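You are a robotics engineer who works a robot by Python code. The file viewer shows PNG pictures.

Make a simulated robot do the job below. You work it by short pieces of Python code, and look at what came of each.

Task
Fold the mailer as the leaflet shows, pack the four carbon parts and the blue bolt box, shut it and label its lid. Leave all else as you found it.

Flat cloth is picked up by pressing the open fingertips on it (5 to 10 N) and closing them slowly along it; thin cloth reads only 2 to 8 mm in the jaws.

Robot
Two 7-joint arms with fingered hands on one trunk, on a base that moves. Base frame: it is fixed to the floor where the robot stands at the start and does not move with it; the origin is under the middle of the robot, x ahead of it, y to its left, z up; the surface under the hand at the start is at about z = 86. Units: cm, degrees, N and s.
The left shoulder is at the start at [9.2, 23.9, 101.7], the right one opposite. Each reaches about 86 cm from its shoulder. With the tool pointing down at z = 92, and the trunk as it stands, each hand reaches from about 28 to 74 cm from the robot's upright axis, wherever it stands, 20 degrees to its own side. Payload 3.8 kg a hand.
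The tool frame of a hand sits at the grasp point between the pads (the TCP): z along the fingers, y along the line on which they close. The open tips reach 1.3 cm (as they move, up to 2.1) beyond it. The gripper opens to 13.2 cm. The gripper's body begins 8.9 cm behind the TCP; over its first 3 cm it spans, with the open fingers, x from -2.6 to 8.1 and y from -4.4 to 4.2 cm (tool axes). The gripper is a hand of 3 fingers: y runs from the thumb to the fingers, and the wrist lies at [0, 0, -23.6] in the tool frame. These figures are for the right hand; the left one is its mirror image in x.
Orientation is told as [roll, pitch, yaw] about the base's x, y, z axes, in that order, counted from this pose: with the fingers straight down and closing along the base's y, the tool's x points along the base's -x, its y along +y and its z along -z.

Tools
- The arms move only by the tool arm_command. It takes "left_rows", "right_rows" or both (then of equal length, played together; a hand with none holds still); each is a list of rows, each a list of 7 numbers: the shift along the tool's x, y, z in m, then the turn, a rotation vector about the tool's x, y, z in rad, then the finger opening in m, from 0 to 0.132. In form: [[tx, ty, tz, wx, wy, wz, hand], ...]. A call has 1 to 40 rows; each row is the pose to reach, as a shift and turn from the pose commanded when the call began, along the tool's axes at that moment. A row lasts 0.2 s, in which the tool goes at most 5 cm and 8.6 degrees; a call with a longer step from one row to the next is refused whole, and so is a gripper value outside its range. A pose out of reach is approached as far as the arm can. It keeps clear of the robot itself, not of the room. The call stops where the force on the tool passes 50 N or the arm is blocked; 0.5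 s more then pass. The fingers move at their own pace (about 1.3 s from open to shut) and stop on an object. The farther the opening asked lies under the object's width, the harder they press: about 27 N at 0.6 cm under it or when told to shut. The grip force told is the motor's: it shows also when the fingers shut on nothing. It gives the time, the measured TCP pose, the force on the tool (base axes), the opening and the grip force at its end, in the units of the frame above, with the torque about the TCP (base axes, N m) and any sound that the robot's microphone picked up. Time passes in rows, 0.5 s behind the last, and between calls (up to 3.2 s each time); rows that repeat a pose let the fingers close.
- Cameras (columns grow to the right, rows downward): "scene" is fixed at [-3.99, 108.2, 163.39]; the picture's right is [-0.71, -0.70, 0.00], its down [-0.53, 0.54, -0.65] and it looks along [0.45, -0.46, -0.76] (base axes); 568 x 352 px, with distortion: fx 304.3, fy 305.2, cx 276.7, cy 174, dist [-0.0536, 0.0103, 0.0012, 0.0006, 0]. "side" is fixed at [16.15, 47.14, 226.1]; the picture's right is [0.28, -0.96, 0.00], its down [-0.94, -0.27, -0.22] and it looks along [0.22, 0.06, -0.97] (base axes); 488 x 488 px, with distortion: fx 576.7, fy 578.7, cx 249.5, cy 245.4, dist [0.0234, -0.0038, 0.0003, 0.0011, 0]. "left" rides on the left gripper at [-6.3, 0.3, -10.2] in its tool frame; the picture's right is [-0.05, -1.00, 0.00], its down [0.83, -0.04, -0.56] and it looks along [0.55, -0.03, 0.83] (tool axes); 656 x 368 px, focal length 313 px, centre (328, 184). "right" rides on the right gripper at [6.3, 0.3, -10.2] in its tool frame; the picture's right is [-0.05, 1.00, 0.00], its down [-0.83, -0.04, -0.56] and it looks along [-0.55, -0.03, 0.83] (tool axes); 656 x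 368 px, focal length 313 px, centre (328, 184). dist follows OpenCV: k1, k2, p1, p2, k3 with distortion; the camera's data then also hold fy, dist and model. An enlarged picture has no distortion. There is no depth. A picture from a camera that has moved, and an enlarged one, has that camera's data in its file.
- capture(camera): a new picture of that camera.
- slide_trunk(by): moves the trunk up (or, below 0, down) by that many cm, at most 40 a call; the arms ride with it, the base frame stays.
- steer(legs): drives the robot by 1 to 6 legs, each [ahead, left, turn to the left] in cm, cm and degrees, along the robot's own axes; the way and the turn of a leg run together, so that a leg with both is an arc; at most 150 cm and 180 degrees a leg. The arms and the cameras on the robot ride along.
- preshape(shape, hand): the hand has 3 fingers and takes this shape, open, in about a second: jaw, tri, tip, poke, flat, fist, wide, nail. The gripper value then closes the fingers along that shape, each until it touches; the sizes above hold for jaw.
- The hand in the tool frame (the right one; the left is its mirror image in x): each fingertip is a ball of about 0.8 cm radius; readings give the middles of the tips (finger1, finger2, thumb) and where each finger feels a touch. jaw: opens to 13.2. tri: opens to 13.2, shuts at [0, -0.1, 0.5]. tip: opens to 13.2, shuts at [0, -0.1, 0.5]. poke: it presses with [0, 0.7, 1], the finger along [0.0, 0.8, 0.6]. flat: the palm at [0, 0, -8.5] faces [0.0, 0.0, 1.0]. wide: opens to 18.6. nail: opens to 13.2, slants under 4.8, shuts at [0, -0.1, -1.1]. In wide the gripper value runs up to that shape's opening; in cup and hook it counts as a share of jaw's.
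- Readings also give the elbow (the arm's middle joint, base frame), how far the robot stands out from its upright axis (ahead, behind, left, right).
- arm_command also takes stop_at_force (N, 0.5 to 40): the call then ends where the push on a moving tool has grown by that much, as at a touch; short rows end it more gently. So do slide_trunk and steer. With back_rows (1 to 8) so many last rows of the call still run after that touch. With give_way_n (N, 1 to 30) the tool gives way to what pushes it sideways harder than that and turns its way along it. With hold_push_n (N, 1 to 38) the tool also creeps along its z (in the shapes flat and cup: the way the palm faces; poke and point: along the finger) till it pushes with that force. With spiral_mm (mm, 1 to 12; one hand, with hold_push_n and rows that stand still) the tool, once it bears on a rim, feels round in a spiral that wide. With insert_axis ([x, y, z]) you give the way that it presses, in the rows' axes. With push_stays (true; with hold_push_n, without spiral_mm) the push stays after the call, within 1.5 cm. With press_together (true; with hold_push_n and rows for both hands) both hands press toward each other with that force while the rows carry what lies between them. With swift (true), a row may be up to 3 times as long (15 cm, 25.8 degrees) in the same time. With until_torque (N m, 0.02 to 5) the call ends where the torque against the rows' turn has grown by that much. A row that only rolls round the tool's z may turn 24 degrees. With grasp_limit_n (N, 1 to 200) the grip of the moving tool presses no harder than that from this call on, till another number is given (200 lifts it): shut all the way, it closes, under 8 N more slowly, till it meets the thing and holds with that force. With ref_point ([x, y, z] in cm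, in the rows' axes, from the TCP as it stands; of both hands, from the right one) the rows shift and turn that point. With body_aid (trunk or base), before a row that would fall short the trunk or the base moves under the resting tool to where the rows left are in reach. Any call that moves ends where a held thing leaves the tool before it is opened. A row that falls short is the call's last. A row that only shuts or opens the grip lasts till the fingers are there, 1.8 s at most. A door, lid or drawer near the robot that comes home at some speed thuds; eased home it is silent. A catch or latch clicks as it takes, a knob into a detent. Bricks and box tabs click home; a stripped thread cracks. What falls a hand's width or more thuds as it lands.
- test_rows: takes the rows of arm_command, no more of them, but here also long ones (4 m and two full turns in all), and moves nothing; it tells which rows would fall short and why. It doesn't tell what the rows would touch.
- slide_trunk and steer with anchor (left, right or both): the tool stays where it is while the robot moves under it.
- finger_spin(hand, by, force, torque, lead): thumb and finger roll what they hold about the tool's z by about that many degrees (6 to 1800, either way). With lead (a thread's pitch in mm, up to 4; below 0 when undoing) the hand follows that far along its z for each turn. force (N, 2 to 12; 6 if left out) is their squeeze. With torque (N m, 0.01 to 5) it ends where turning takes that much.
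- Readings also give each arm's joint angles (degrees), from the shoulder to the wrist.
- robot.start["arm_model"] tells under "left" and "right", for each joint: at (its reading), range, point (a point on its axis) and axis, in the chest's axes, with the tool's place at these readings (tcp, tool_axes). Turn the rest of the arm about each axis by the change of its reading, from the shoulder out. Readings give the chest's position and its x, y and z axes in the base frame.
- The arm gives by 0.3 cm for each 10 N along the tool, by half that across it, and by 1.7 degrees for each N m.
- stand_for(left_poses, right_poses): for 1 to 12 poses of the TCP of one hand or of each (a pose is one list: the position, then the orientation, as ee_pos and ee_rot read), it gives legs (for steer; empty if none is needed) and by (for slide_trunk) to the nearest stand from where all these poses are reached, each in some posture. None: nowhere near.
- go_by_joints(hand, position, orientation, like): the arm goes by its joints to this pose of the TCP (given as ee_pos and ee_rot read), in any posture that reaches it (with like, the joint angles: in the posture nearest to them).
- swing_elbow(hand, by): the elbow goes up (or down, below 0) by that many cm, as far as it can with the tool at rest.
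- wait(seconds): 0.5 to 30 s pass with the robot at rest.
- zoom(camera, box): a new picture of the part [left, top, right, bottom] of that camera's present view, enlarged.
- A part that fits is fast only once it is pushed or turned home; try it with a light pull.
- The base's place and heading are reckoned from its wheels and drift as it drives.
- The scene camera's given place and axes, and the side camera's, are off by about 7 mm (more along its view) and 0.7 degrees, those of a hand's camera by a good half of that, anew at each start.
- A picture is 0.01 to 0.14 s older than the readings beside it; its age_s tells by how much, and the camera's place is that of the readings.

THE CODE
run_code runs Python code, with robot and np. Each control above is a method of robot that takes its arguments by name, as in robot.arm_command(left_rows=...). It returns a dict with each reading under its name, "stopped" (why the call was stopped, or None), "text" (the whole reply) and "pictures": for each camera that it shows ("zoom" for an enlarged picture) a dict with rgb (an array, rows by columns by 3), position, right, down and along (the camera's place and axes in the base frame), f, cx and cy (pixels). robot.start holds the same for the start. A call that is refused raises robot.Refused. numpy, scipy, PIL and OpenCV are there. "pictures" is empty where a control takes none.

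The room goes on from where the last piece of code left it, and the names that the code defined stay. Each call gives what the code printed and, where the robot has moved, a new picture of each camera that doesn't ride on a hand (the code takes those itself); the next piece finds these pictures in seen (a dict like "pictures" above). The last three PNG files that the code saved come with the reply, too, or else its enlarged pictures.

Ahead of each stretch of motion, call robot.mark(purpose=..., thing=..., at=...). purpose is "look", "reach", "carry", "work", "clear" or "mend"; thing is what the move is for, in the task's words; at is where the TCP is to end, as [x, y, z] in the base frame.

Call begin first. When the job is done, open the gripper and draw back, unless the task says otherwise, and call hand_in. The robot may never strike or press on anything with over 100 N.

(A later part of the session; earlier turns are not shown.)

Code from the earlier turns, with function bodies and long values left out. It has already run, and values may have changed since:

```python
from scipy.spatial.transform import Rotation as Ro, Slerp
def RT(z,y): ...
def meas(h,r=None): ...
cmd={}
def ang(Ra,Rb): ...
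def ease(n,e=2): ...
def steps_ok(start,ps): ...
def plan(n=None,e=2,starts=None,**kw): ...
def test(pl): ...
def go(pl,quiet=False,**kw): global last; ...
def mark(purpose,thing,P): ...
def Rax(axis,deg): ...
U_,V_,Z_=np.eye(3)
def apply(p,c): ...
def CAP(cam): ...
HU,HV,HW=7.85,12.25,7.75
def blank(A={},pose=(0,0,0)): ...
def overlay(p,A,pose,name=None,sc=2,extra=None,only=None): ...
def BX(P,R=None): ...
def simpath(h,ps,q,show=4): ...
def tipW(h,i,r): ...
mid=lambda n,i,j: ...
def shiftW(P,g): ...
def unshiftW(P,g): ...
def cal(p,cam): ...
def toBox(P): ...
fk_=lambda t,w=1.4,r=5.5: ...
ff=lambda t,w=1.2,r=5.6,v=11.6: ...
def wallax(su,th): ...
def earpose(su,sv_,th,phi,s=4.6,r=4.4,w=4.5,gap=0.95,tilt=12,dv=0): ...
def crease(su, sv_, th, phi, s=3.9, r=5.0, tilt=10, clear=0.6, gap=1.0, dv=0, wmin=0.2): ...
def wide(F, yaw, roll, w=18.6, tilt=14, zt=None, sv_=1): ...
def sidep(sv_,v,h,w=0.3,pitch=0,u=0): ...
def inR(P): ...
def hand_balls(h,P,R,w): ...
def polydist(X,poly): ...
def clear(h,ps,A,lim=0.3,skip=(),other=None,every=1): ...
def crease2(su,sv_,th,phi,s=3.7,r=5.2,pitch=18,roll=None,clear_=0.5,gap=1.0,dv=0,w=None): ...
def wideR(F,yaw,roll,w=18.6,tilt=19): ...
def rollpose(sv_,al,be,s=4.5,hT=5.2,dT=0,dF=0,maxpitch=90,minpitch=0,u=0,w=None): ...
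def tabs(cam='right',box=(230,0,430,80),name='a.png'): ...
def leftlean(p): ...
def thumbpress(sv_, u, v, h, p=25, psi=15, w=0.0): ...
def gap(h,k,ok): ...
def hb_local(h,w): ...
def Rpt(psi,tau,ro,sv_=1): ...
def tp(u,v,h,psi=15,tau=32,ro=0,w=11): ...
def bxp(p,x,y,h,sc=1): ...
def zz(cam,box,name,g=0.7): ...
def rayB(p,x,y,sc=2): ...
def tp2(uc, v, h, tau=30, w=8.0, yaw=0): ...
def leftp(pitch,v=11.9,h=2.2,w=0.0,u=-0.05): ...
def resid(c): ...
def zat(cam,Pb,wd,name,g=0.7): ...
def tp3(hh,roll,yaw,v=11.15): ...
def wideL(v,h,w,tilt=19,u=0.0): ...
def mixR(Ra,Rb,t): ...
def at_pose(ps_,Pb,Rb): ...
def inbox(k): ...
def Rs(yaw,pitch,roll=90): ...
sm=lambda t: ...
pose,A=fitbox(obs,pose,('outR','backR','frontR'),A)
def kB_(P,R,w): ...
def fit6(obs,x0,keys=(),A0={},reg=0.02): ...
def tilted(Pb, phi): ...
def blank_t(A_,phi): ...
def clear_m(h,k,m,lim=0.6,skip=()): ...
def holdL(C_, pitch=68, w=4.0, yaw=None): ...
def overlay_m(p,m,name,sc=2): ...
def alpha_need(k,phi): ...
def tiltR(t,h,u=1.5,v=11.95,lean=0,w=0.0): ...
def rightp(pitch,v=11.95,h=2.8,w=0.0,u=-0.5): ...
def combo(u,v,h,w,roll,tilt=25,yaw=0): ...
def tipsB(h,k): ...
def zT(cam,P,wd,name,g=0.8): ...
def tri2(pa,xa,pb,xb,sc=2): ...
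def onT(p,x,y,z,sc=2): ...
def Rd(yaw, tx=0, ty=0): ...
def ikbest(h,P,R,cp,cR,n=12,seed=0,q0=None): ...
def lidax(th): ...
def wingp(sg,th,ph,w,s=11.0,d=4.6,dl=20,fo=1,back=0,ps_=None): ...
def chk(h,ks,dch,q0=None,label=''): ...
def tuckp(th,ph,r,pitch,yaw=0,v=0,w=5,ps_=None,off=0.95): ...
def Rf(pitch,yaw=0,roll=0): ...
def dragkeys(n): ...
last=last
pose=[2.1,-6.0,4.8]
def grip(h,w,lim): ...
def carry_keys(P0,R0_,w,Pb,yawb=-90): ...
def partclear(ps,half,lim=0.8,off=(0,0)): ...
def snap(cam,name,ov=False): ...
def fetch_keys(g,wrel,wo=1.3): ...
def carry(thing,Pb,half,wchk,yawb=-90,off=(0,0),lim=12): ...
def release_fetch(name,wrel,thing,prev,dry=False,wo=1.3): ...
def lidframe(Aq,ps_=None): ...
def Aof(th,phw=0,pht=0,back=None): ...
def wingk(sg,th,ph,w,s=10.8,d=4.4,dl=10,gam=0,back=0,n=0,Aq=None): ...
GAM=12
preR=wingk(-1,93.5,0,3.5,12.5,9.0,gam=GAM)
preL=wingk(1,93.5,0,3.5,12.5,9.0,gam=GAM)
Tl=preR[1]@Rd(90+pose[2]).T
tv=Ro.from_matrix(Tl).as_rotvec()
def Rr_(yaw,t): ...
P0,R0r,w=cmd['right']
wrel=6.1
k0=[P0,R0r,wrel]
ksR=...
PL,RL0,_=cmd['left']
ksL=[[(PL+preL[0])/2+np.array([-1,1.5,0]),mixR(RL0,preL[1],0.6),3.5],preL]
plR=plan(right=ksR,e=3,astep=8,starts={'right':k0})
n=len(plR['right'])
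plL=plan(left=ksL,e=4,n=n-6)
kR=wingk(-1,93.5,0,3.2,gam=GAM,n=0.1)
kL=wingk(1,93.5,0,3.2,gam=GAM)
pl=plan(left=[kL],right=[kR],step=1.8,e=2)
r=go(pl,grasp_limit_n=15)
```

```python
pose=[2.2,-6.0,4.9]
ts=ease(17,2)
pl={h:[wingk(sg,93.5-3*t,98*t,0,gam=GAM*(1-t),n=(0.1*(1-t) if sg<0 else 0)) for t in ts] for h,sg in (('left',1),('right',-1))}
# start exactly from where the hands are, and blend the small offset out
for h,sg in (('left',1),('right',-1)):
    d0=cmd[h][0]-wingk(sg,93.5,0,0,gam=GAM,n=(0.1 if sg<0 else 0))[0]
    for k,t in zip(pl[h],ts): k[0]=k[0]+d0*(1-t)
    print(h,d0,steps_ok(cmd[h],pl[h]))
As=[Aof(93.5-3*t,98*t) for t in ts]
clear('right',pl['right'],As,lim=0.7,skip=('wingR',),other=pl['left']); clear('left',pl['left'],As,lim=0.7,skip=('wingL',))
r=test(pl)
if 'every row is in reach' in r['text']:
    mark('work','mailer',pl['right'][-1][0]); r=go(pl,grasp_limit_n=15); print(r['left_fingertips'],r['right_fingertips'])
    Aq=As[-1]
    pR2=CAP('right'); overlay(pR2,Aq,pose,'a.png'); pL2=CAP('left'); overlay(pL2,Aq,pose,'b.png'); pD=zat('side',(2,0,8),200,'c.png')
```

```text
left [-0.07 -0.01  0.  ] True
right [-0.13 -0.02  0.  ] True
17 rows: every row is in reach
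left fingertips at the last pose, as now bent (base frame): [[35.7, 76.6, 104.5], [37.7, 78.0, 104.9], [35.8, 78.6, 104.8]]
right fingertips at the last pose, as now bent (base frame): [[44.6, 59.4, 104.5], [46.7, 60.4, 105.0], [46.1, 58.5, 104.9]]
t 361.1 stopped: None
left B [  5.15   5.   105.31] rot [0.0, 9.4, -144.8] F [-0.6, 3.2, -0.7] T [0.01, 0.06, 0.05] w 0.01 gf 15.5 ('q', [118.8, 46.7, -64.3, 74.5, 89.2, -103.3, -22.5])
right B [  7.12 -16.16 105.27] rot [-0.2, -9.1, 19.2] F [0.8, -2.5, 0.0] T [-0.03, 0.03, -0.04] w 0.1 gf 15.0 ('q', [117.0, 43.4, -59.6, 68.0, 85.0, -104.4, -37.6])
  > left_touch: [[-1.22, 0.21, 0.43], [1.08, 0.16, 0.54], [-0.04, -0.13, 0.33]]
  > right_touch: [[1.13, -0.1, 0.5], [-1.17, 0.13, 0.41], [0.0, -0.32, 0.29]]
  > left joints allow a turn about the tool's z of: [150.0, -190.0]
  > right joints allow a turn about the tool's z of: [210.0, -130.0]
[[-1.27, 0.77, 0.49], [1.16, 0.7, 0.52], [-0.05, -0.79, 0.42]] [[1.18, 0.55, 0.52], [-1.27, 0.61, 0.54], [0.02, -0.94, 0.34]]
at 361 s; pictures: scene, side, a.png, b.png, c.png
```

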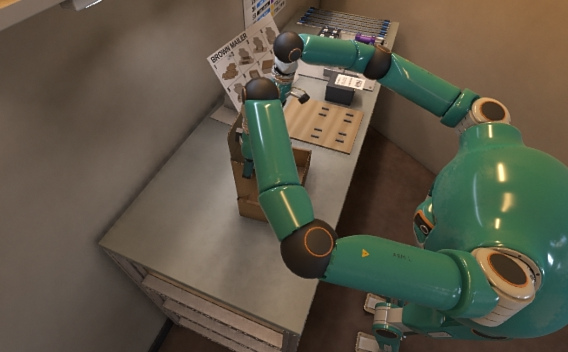

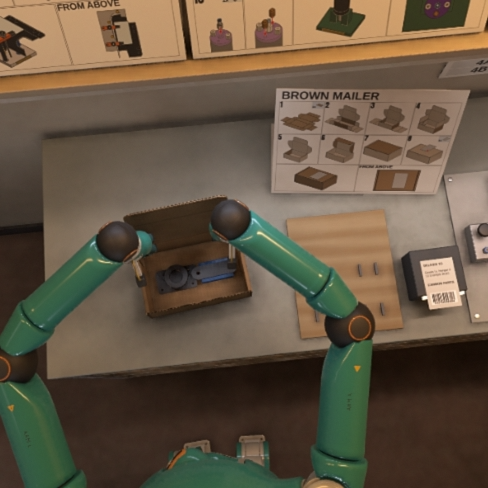

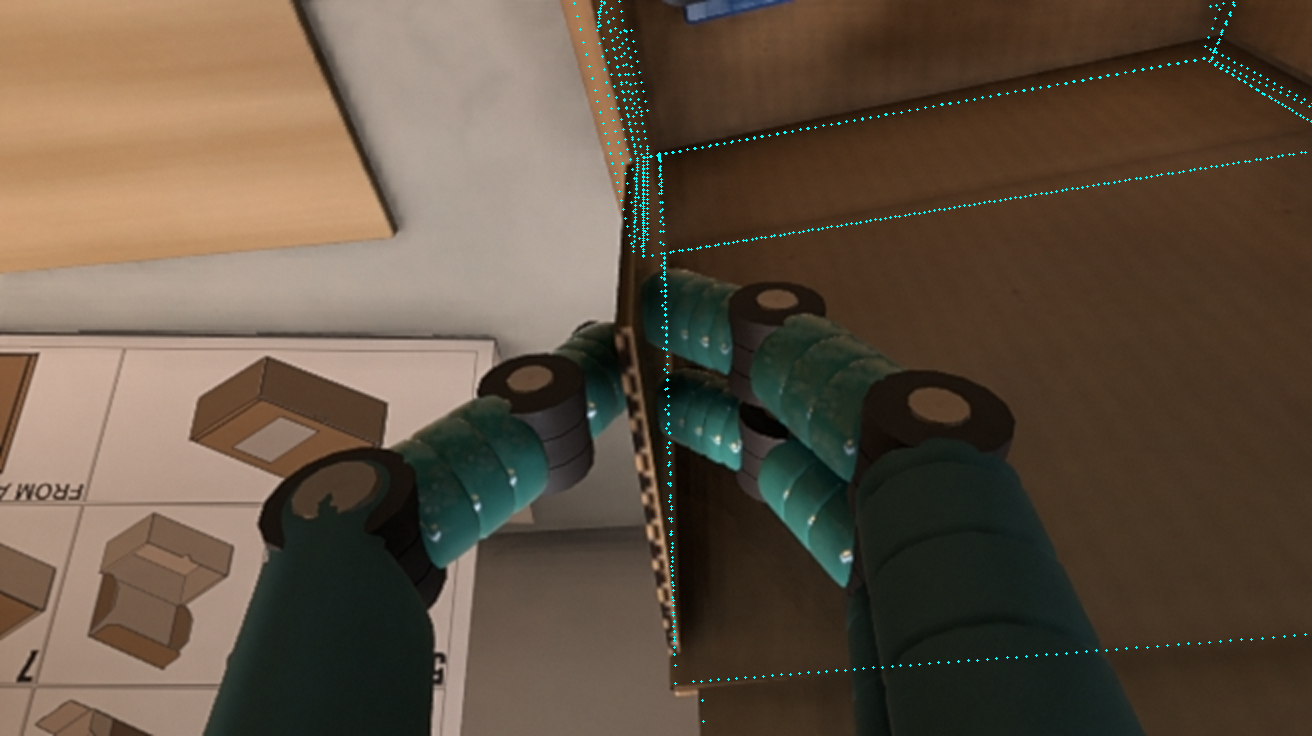

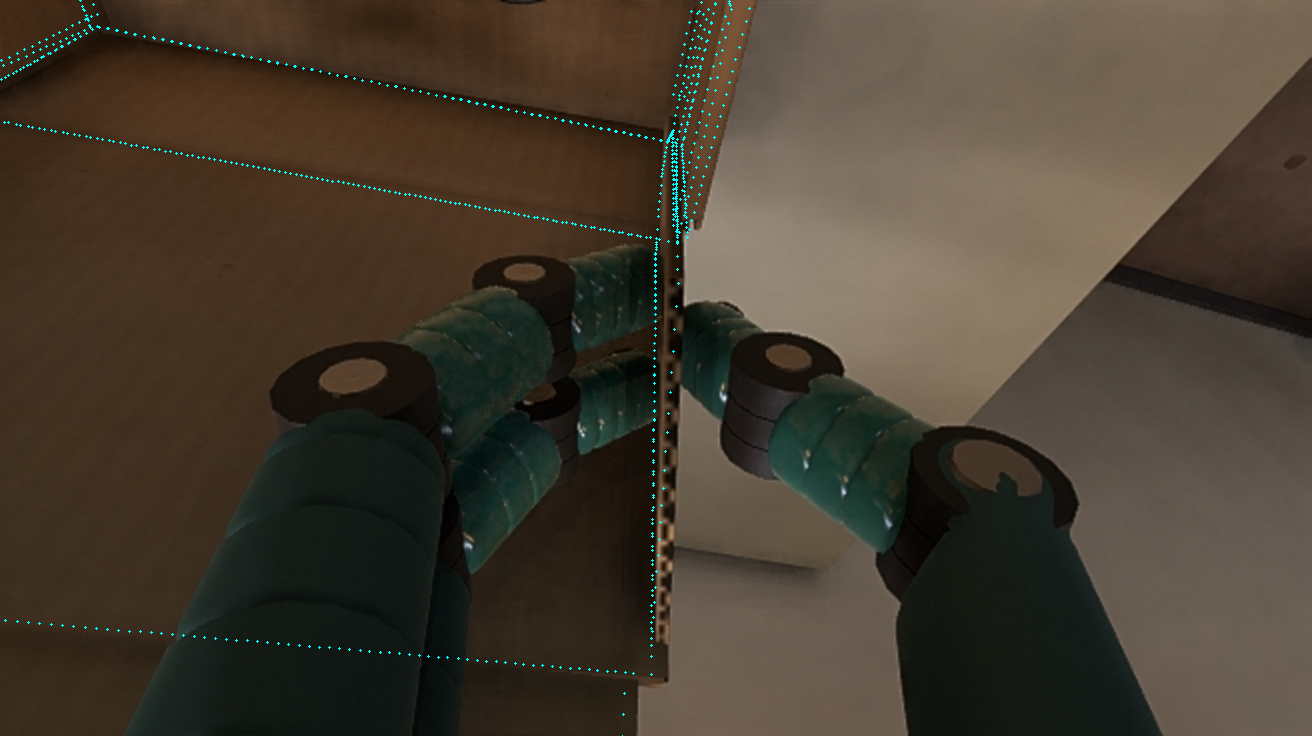

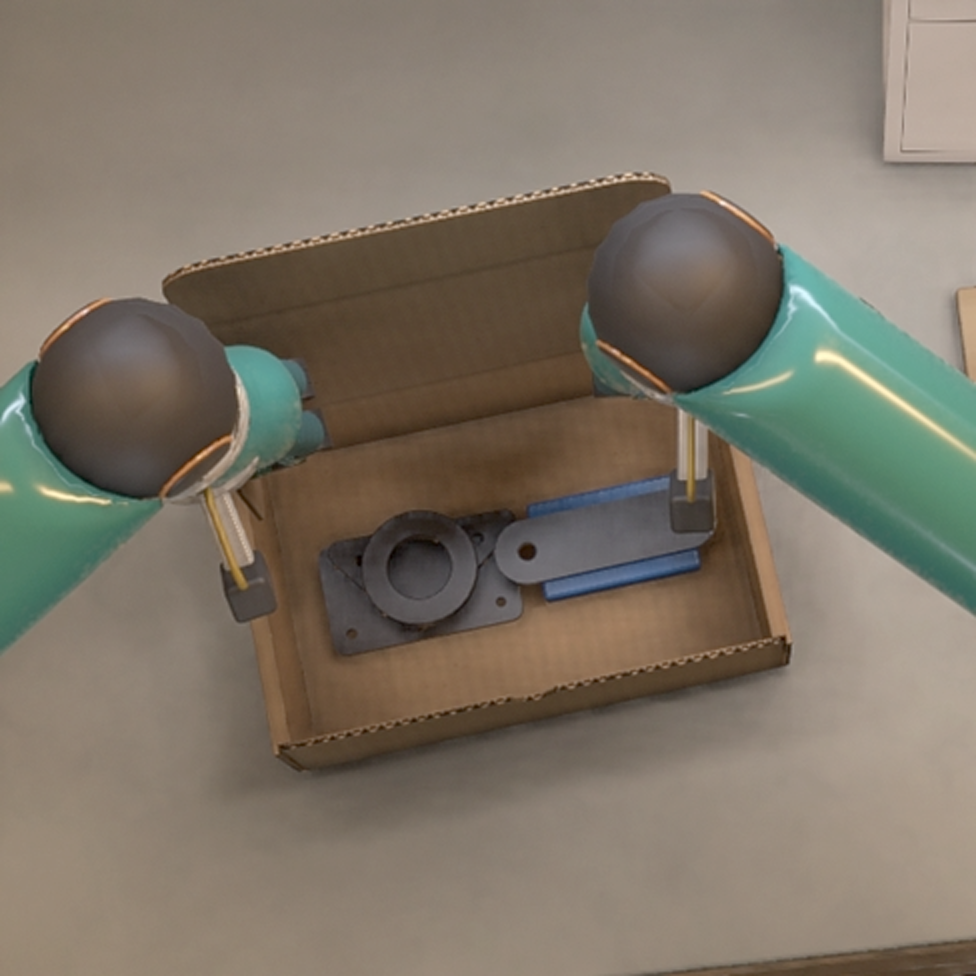

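```python
obs=[(pR2,'wingR',4,634,160,2),(pR2,'wingR',5,625,332,2),(pR2,'wingR',6,673,650,2),(pR2,'lid',2,676,690,2),(pR2,'box',(7.7,11.5,0),1212,38,2),
(pL2,'wingL',4,670,120,2),(pL2,'wingL',5,676,283,2),(pL2,'wingL',6,663,640,2),(pL2,'lid',1,663,682,2),(pL2,'outL',1,698,227,2),(pL2,'box',(7.7,-11.5,0),100,24,2),
(pD,'front',1,283,746,2),(pD,'front',2,787,640,2),(pD,'box',(-7.95,12.2,-0.1),302,771,2),(pD,'box',(-7.95,-12.2,-0.1),789,664,2)]
x=fit6(obs,[2.0,-6.1,6.2],('back','lid','wingL','wingR'),Aq,reg=1)
for p_,pts,h_ in ((pR2,[(563,5),(592,5),(621,200)],7.9),(pL2,[(757,5),(724,5),(700,220)],7.9)):
    print([bxp(p_,*q,h_,2).round(2) for q in pts])
print('wing tips',tri2(pL2,(676,283),pD,(261,518)))
for h in ('left','right'): print(h,meas(h)[0]-cmd[h][0],np.degrees(Ro.from_matrix(cmd[h][1].T@meas(h)[1]).as_rotvec()))
```

```text
pose [ 1.88 -6.2   6.43] about u 0.07 about v -0.01 dz 0.02 {'back': 87.1, 'lid': 0.6, 'wingL': 97.9, 'wingR': 94.2} res cm [0.11 0.05 0.3  0.1  0.62 0.16 0.11 0.18 0.28 0.29 0.52 0.2  0.32 0.13
 0.22]
[array([ -0.35, -12.55,   7.9 ]), array([ -0.2 , -11.74,   7.9 ]), array([  5.83, -12.22,   7.9 ])]
[array([ 0.22, 12.45,  7.9 ]), array([ 0.41, 11.54,  7.9 ]), array([ 7.15, 12.55,  7.9 ])]
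wing tips (array([  0.56,   2.95, 109.82]), np.float64(0.95))
left [-0.11  0.22  0.09] [-0.06 -0.1  -0.06]
right [ 0.08 -0.05  0.05] [ 0.12  0.4  -0.04]
at 361 s; pictures: none, as the robot has not moved
```

```python
pose=[1.9,-6.2,6.4]
def lidM(th,back):
    H,es,ed,vv=lidframe(Aof(th,back=back)); M=np.eye(4); M[:3,:3]=np.c_[es,ed,vv]; M[:3,3]=H; return M
M0=lidM(92.3,87.1); ts=ease(15,3); pl={'left':[],'right':[]}; As=[]
for t in ts:
    th=92.3+(44-92.3)*t; b=87.1+(89.5-87.1)*min(1,t*1.6); D=lidM(th,b)@np.linalg.inv(M0); As.append(dict(Aof(th,back=b),wingL=97.5,wingR=95))
    for h in pl:
        P,R,w=cmd[h]; pl[h].append([D[:3,:3]@P+D[:3,3],D[:3,:3]@R,0])
print([steps_ok(cmd[h],pl[h]) for h in pl])
clear('right',pl['right'],As,lim=0.7,skip=('wingR',),other=pl['left']); clear('left',pl['left'],As,lim=0.7,skip=('wingL',))
r=test(pl)
if 'every row is in reach' in r['text']:
    mark('work','mailer',pl['right'][-1][0]); r=go(pl,grasp_limit_n=15); print(r['left_fingertips'],r['right_fingertips'])
    Aq=As[-1]
    pR2=CAP('right'); overlay(pR2,Aq,pose,'a.png'); pL2=CAP('left'); overlay(pL2,Aq,pose,'b.png'); pD=zat('side',(0,0,8),200,'c.png')
```

```text
[True, True]
15 rows: every row is in reach
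left fingertips at the last pose, as now bent (base frame): [[29.9, 73.5, 97.5], [30.8, 74.4, 99.5], [29.5, 75.2, 98.4]]
right fingertips at the last pose, as now bent (base frame): [[38.9, 56.3, 97.1], [40.1, 56.8, 99.1], [39.9, 55.1, 98.0]]
t 364.6 stopped: None
left B [-2.24  4.11 98.72] rot [8.8, 57.1, -139.6] F [-0.6, 2.1, -0.8] T [-0.02, 0.0, 0.03] w 0.01 gf 14.8 ('q', [111.6, 53.4, -78.7, 133.9, 39.2, -105.1, 24.5])
right B [ -0.38 -16.93  98.4 ] rot [12.9, -56.9, 11.5] F [0.8, -2.7, 3.5] T [0.04, 0.05, -0.02] w 0.12 gf 14.8 ('q', [97.2, 63.5, -66.1, 135.8, 32.8, -89.4, 7.3])
  > left_touch: [[-1.17, 0.22, 0.47], [1.14, 0.1, 0.5], [-0.02, -0.04, 0.49]]
  > right_touch: [[1.19, -0.09, 0.36], [-1.15, 0.13, 0.37], [0.0, -0.25, 0.26]]
  > left joints allow a turn about the tool's z of: [240.0, -160.0]
  > right joints allow a turn about the tool's z of: [260.0, -230.0]
[[-1.27, 0.77, 0.49], [1.16, 0.7, 0.52], [-0.05, -0.79, 0.42]] [[1.17, 0.37, 0.49], [-1.21, 0.6, 0.37], [0.02, -0.94, 0.34]]
at 365 s; pictures: scene, side, a.png, b.png, c.png
```

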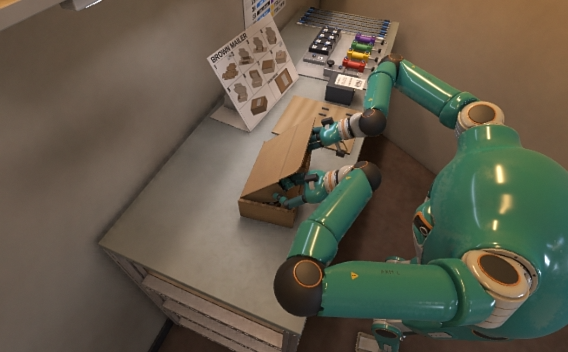

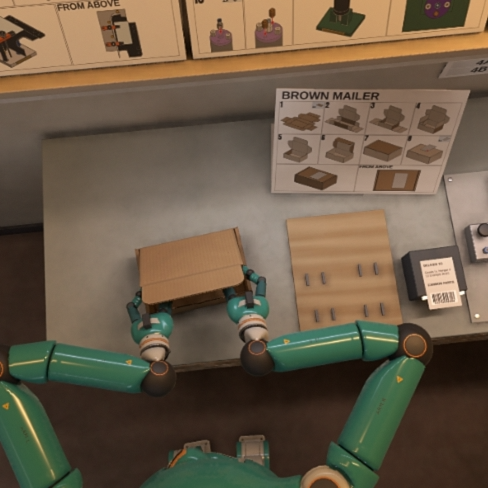

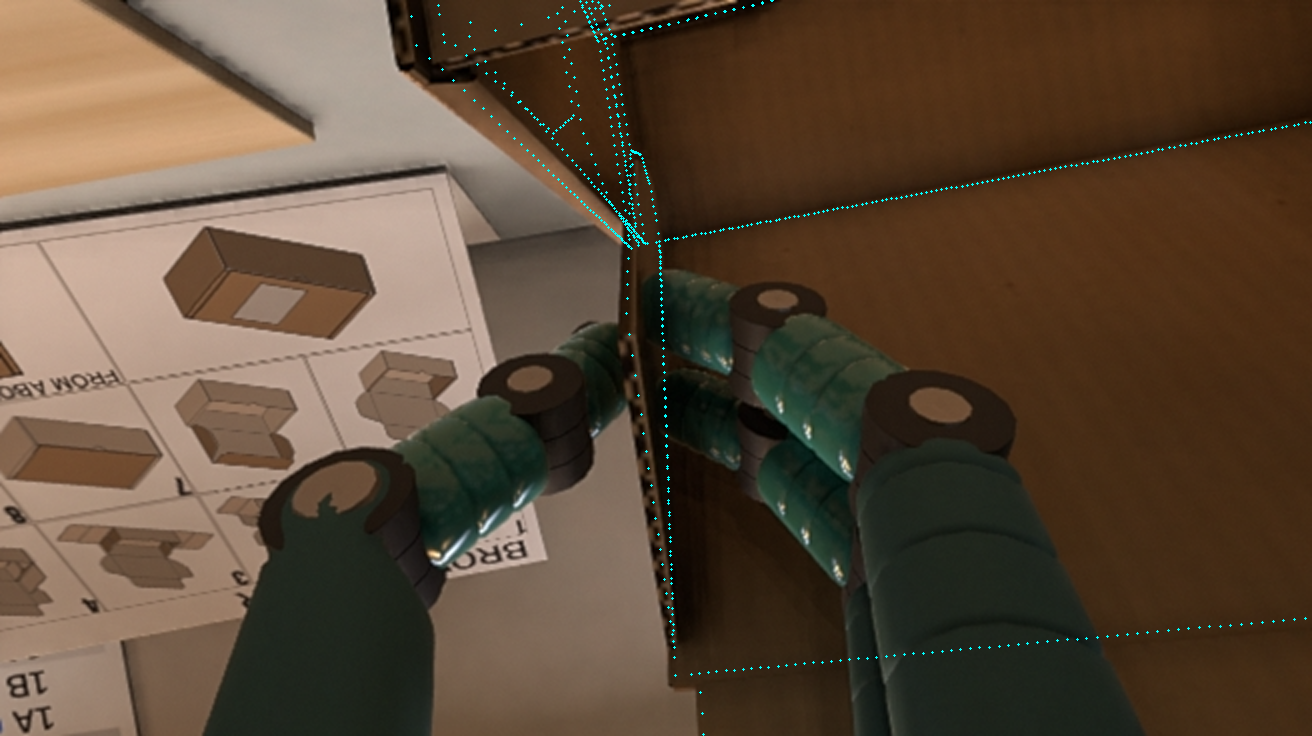

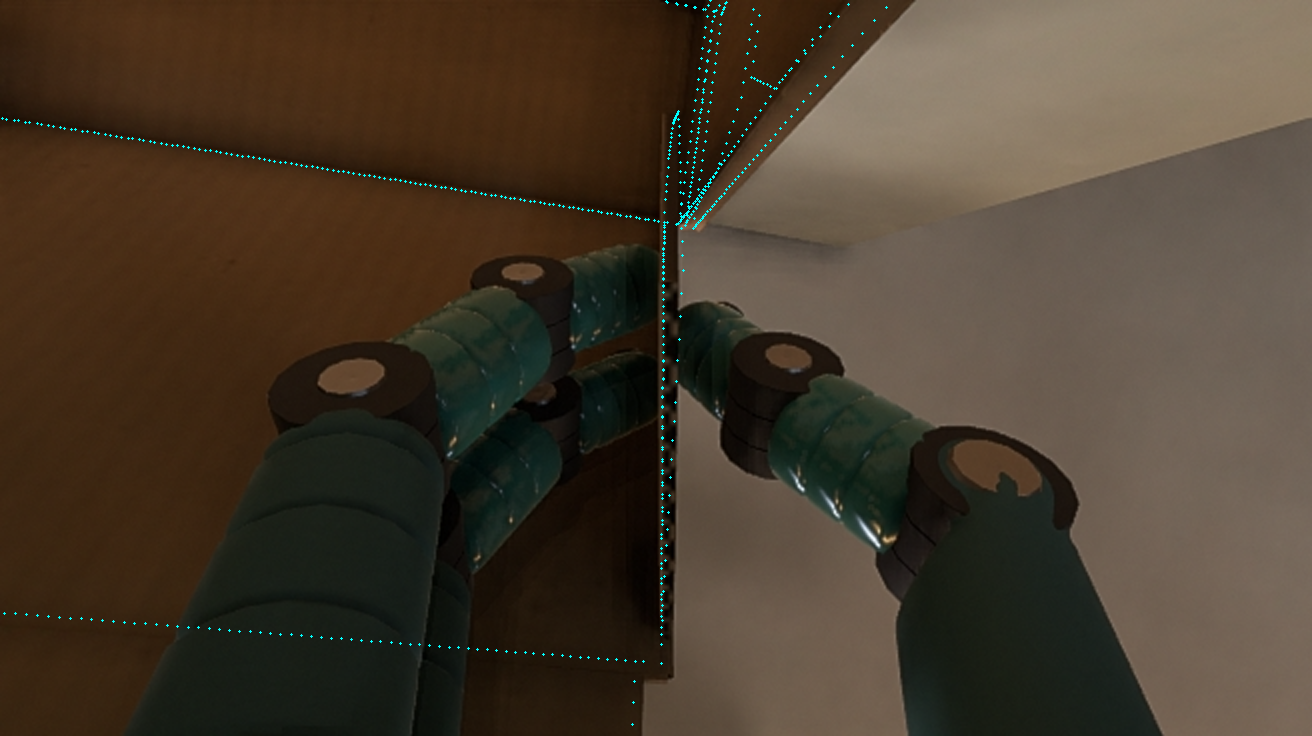

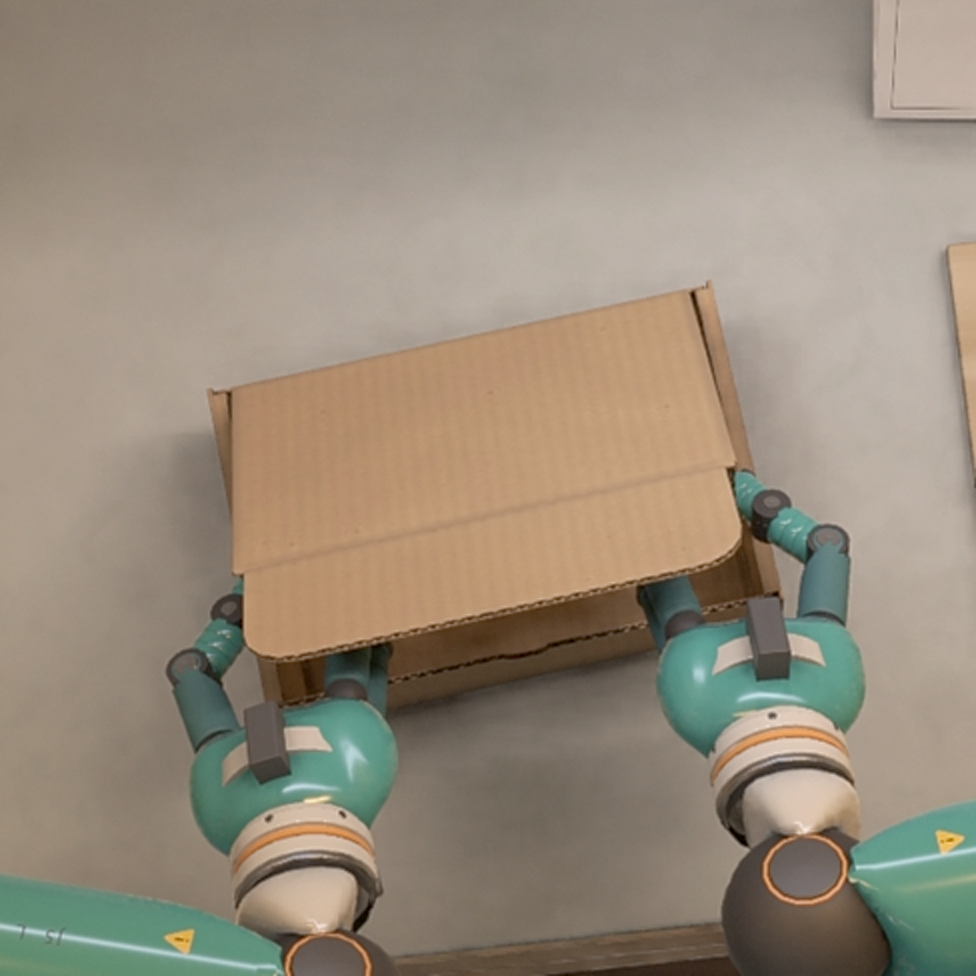

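```python
zz('right',[250,50,390,130],'a.png',0.55); zz('left',[280,35,420,115],'b.png',0.55); zat('scene',(0,6,10),80,'c.png');
```

```text
at 365 s; pictures: a.png, b.png, c.png
```

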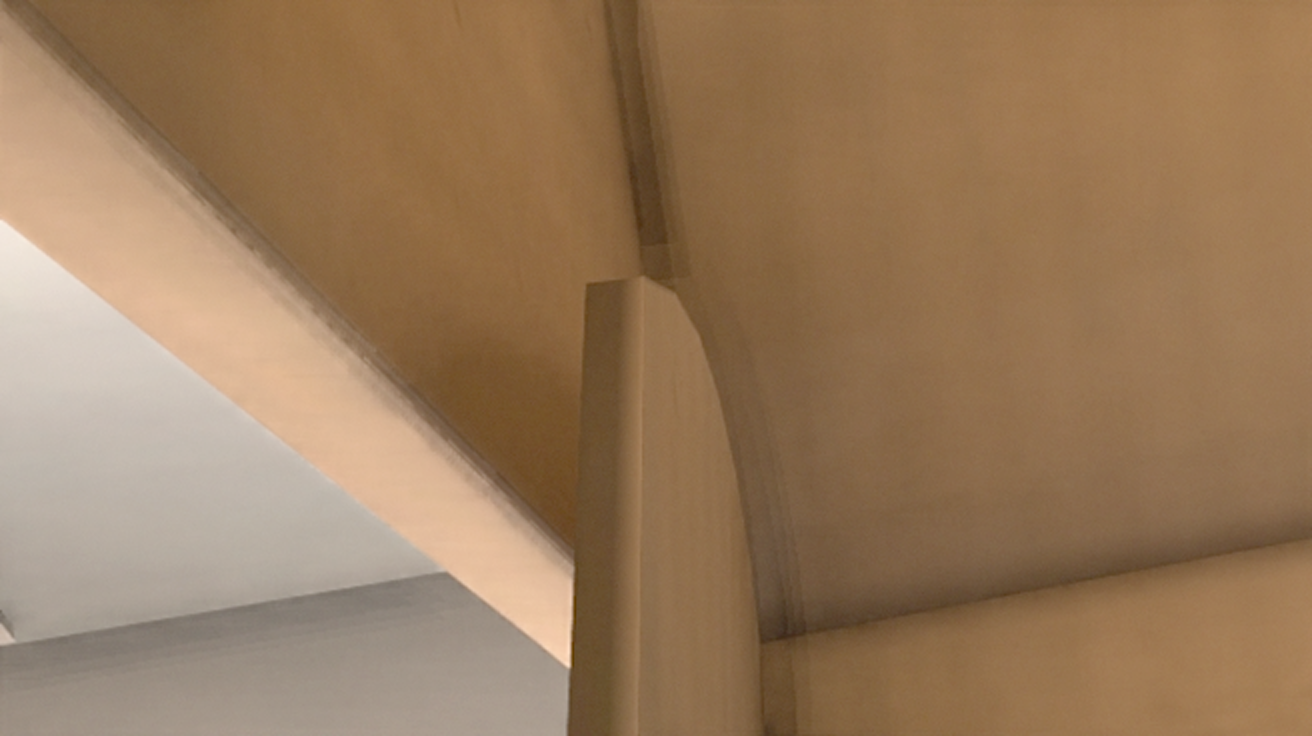

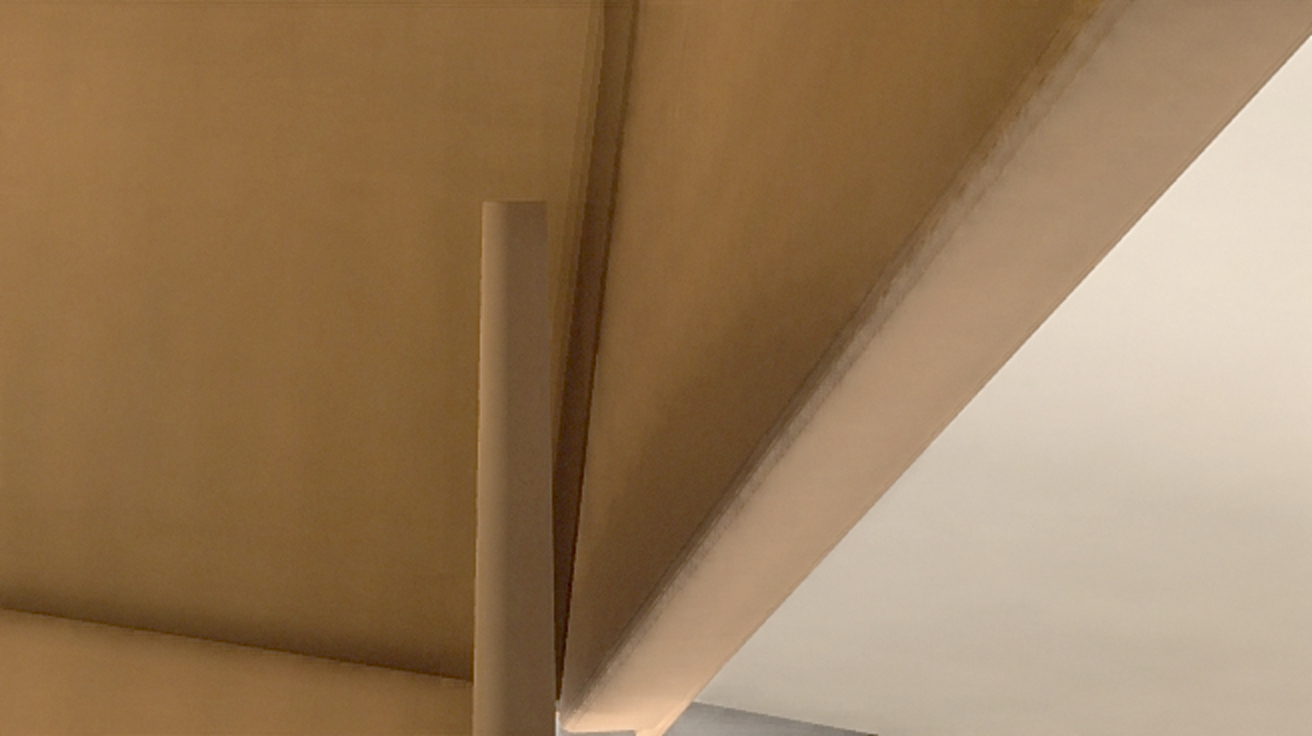

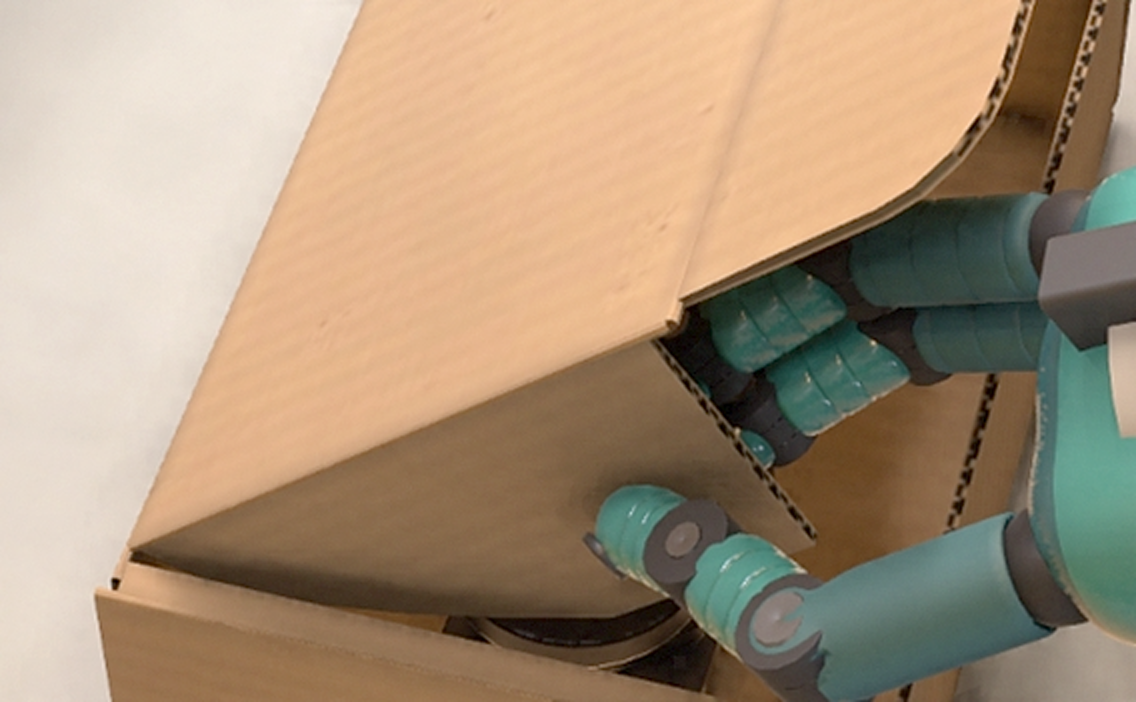

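```python
obs=[(pD,'lid',1,234,574,2),(pD,'lid',2,736,465,2),(pD,'outL',1,208,391,2),(pD,'outR',1,710,284,2),(pD,'lid',0,232,390,2),(pD,'lid',3,690,291,2),(pD,'front',2,781,596,2),
(pR2,'lid',2,674,686,2),(pL2,'lid',1,668,679,2),(pR2,'front',2,432,80,2),(pR2,'wingR',4,632,160,2),(pL2,'wingL',4,669,114,2)]
x=fit6(obs,pose,('back','lid','wingL','wingR','front'),Aq,reg=1)
print(HU,HV,[toBox(p).round(2) for p in blank(Aof(0,90,90),pose)['tuck']],toBox(blank(A,pose)['front'][1]))
```

```text
pose [ 1.75 -6.35  6.8 ] about u -0.06 about v 0.0 dz 0.02 {'back': 90.6, 'lid': 44.5, 'wingL': 98.2, 'wingR': 96.4, 'front': 91.8} res cm [0.06 0.13 0.15 0.07 0.12 0.11 0.33 0.11 0.3  0.45 0.1  0.08]
7.85 12.25 [array([-7.43, 10.65,  7.75]), array([-7.43, 10.65,  2.7 ]), array([-7.43, 10.05,  1.2 ]), array([-7.43,  8.6 ,  0.6 ]), array([-7.43, -8.6 ,  0.6 ]), array([ -7.43, -10.05,   1.2 ]), array([ -7.43, -10.65,   2.7 ]), array([ -7.43, -10.65,   7.75])] [-7.78 11.95  7.75]
at 365 s; pictures: none, as the robot has not moved
```

```python
pose=[1.75,-6.35,6.8]; A.update(front=91.3)
def Al(th,pht=0,phw=88.5): return dict(A,back=90.4,lid=180-th-90.4,wingL=phw,wingR=phw,tuck=pht)
def tuckk(th,ph,r,pitch,v=-4,w=5,off=0.93,yaw=0):
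    H,es,ed,vv=lidframe(Al(th)); p=np.radians(ph); et=es*np.cos(p)+ed*np.sin(p); nt=es*np.sin(p)-ed*np.cos(p)
    X=H+15.35*es+r*et+off*nt+v*vv; pp=np.radians(pitch)
    R=Rax(Z_,pose[2]+yaw)@RT((np.cos(pp),0,-np.sin(pp)),(np.sin(pp),0,np.cos(pp)))
    return [X-R@np.array([0,w/2+0.8,0.5]),R,w]
def lidk(th,s,v,off=1.05,w=0.6,pitch=88,lean=0):
    H,es,ed,vv=lidframe(Al(th)); X=H+s*es+v*vv-off*ed
    R=Rax(Z_,pose[2])@Rax(U_,-lean)@Rf(pitch,0,180)
    return [X-R@np.array([-1.2,w/2+0.8,0.5]),R,w]
H,es,ed,vv=lidframe(Al(45))
PR,RR,_=cmd['right']; PL,RL,_=cmd['left']
k0R=[PR,RR,2.6]; k0L=[PL,RL,2.6]
kT=tuckk(45,0,6.2,85,off=2.2)
def rotv(R,a): return Rax(vv,a)@R
ksR=[[PR+3.9*es+0.3*ed,rotv(RR,3),2.6],[PR+4.8*es-4.5*vv+0.2*ed,rotv(RR,8),2.0],[PR+5.5*es-8.3*vv-1.5*ed,mixR(rotv(RR,14),kT[1],0.12),2.0],
     [BX((-7.5,-19.5,21.5)),mixR(rotv(RR,14),kT[1],0.55),4],[kT[0]-9*vv+[0,0,0.8],mixR(rotv(RR,14),kT[1],0.92),5],kT]
kH=lidk(45,10,18,off=3.5,pitch=78)
ksL=[[PL+3.9*es+0.3*ed,rotv(RL,3),2.6],[PL+4.8*es+4.5*vv+0.2*ed,rotv(RL,8),2.0],[PL+5.5*es+8.3*vv-1.5*ed,rotv(RL,16),1.5],kH]
plR=plan(right=ksR,e=2,astep=7.5,step=2.8,starts={'right':k0R}); n=len(plR['right'])
plL=plan(left=ksL,e=2,astep=7.5,step=2.8,starts={'left':k0L}); nl=len(plL['left'])
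pl={'right':plR['right'],'left':plL['left']+[plL['left'][-1]]*(n-nl)}; print(n,nl)
Aq=Al(45)
clear('right',pl['right'],Aq,lim=0.6,other=pl['left']); clear('left',pl['left'],Aq,lim=0.6)
simpath('right',pl['right'],np.array(last['right_joint angles']),2); simpath('left',pl['left'][:nl],np.array(last['left_joint angles']),2)
r=test(pl)
```

```text
20 11
right 0 [ -4.2 -10.2  12.8] ['wingR/thtip -0.0']
right 1 [ -5.7 -10.1  14.1] ['wingR/thtip 0.2']
left 0 [-3.6 10.6 13.2] ['wingL/thtip 0.4']
left 1 [-5.  10.6 14.5] ['wingL/thtip 0.5']
0 [ -1.2 -16.9  99.1] [110.  67. -79. 137.  37. -85.  15.] 0.0 elbow [-22. -48. 116.]
2 [ -3.2 -18.2 101.1] [117.  71. -79. 140.  48. -84.  14.] 0.0 elbow [-23. -49. 119.]
4 [ -2.7 -23.9 102.2] [113.  81. -71. 135.  62. -80.   3.] 0.0 elbow [-28. -53. 119.]
6 [ -2.1 -25.9 104.1] [120.  81. -73. 127.  76. -83.   5.] 0.0 elbow [-28. -53. 121.]
8 [ -2.6 -26.4 105.8] [126.  79. -76. 120.  85. -87.  14.] 0.0 elbow [-27. -51. 123.]
10 [ -3.3 -26.6 107.6] [131.  77. -79. 114.  94. -91.  22.] 0.0 elbow [-27. -50. 125.]
12 [ -4.3 -25.2 109.8] [136.  73. -81. 106. 102. -96.  32.] 0.0 elbow [-26. -48. 126.]
14 [ -5.6 -21.6 111.6] [139.  68. -82.  99. 111. -98.  45.] 0.0 elbow [-25. -45. 128.]
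16 [ -6.4 -17.3 111.8] [140.  62. -81.  95. 114. -98.  55.] 0.0 elbow [-23. -43. 128.]
18 [ -6.9 -12.5 111.2] [140.  55. -80.  92. 115. -97.  62.] 0.0 elbow [-21. -39. 128.]
19 [ -6.9 -11.4 111. ] [140.  53. -80.  91. 115. -97.  63.] 0.0 elbow [-21. -38. 128.]
0 [-3.   3.8 99.5] [131.  54. -97. 135.  48. -95.  37.] 0.0 elbow [-19.  29. 123.]
2 [ -5.6   4.3 101.5] [136.  57. -95. 138.  58. -94.  36.] 0.0 elbow [-20.  30. 126.]
4 [ -6.1  10.4 102.9] [130.  73. -84. 140.  66. -90.  21.] 0.0 elbow [-24.  38. 124.]
6 [ -4.8  12.5 104. ] [127.  77. -78. 128.  81. -87.   2.] 0.0 elbow [-26.  40. 123.]
8 [  0.2  13.1 104.3] [127.  71. -80. 105.  94. -87. -19.] 0.0 elbow [-23.  37. 123.]
10 [  3.7  13.1 104.3] [128.  65. -83.  88. 100. -90. -31.] 0.0 elbow [-21.  34. 123.]
20 rows: every row is in reach
left fingertips at the last pose, as now bent (base frame): [[31.1, 83.9, 103.5], [33.1, 85.1, 104.0], [31.3, 85.8, 103.9]]
right fingertips at the last pose, as now bent (base frame): [[30.9, 59.6, 110.6], [32.2, 57.6, 110.6], [30.3, 57.9, 110.6]]
at 365 s; pictures: scene, side
```

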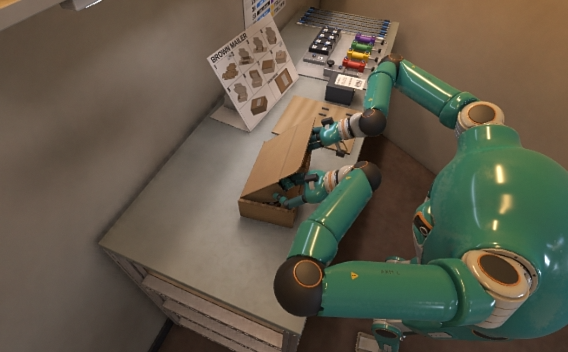

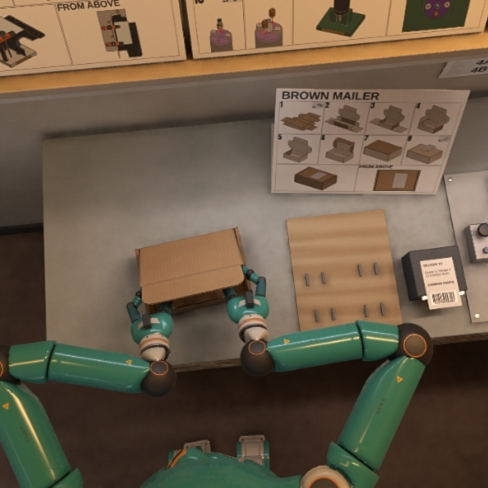

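```python
mark('clear','mailer',PR)
k0R=[PR-0.3*vv,RR,3.6]; k0L=[PL+0.1*vv,RL,3.6]
r=go({'right':[[PR-0.1*vv,RR,1.2],[PR-0.2*vv,RR,2.4],k0R],'left':[[PL,RL,1.2],[PL+0.05*vv,RL,2.4],k0L]})
pR2=CAP('right'); overlay(pR2,Al(45),pose,'a.png'); pS=zat('scene',(0,6,10),80,'b.png'); overlay(pS,Al(45),pose,'b.png'); pD=zat('side',(0,0,8),200,'c.png')
```

```text
t 365.7 stopped: None
left B [-2.25  4.21 98.74] rot [8.8, 57.1, -139.7] F [0.2, -0.3, -1.0] T [0.05, -0.01, 0.01] w 3.5 gf 0.0 ('q', [111.5, 53.5, -78.7, 134.0, 39.1, -105.1, 24.4])
right B [ -0.16 -17.25  98.24] rot [12.4, -56.7, 11.8] F [0.1, 0.7, -0.1] T [-0.01, 0.0, 0.02] w 3.58 gf 0.1 ('q', [96.9, 63.9, -66.1, 135.7, 32.6, -89.0, 7.0])
  > left joints allow a turn about the tool's z of: [240.0, -160.0]
  > right joints allow a turn about the tool's z of: [260.0, -230.0]
at 366 s; pictures: scene, side, a.png, b.png, c.png
```

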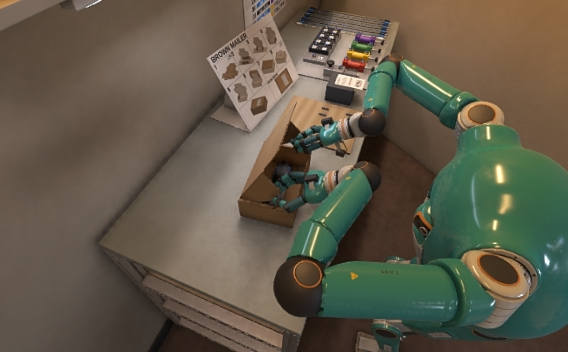

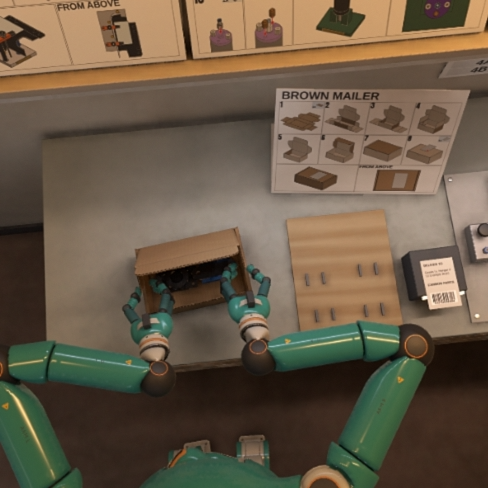

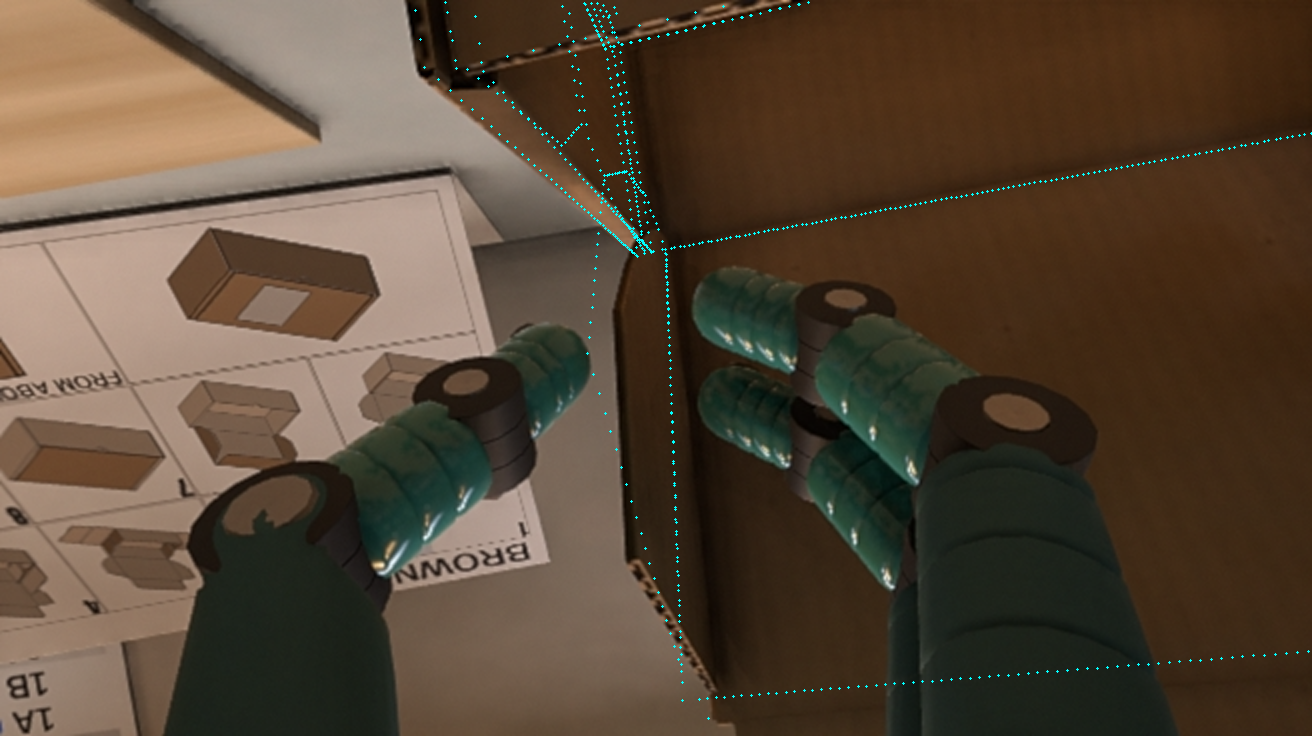

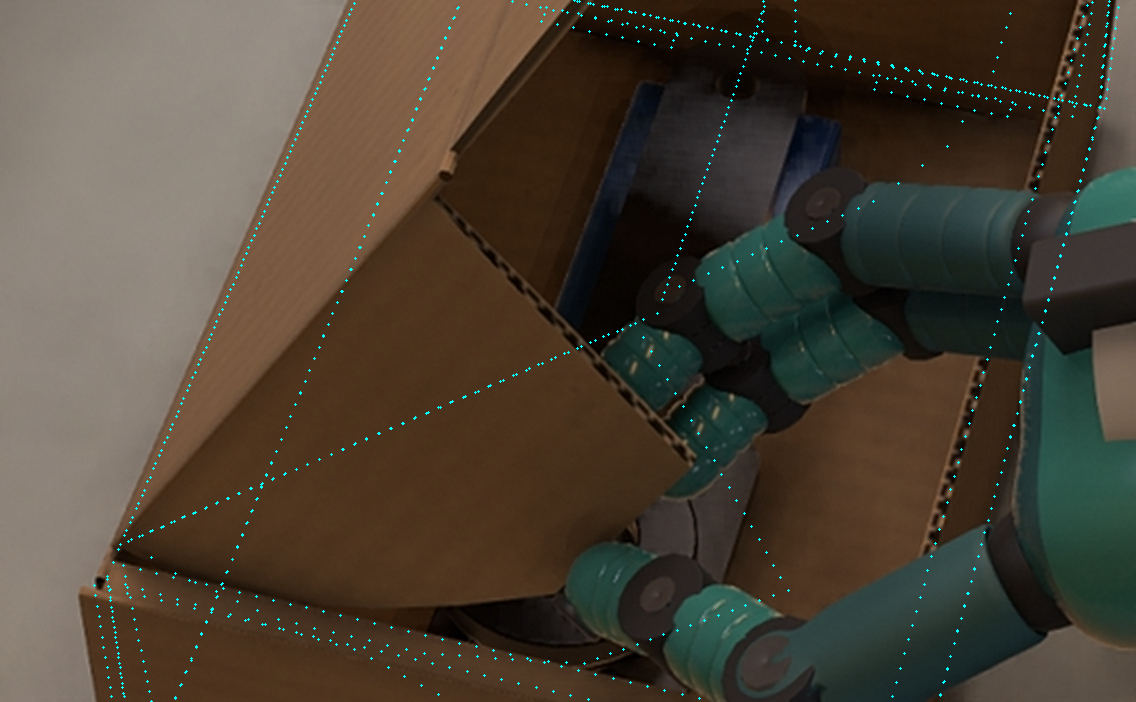

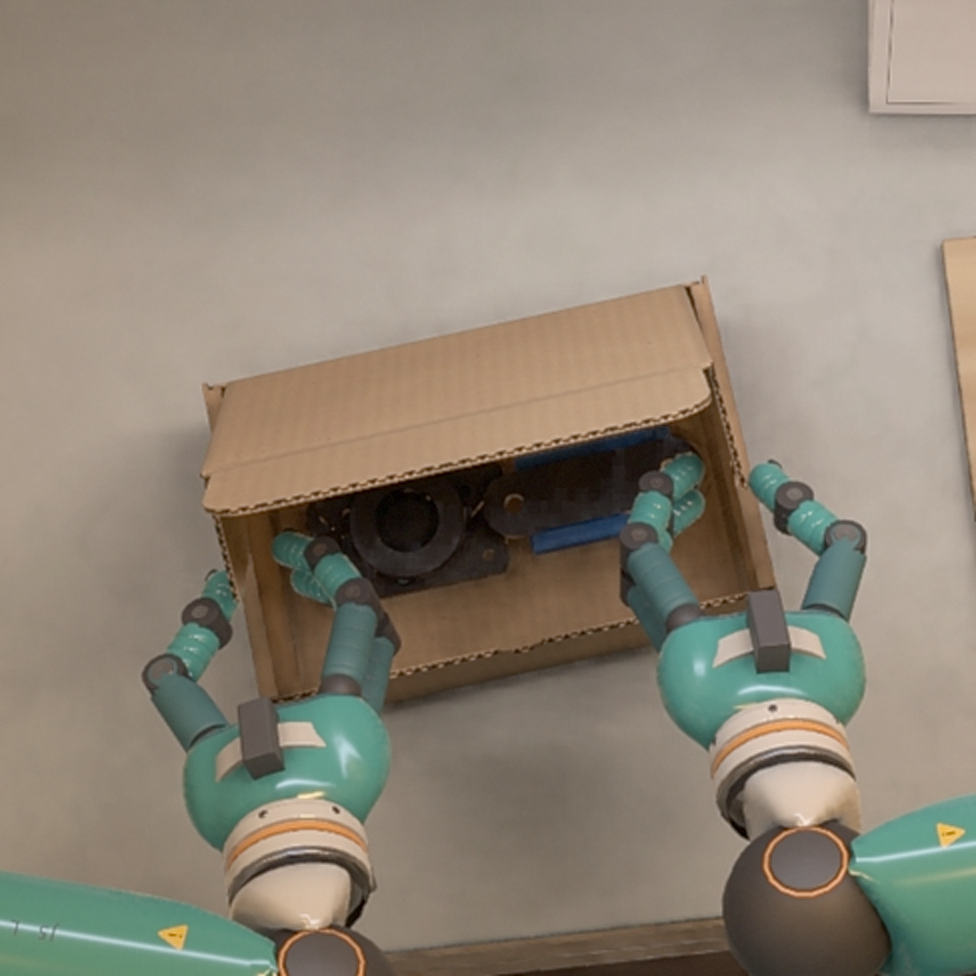

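```python
pR2=zz('right',[250,90,430,190],'a.png',0.55); pS=zat('scene',(3,11,12),70,'b.png'); pL2=zz('left',[260,80,440,180],'c.png',0.55); pD=zat('side',(0,0,8),200,'d.png')
```

```text
at 366 s; pictures: b.png, c.png, d.png
```

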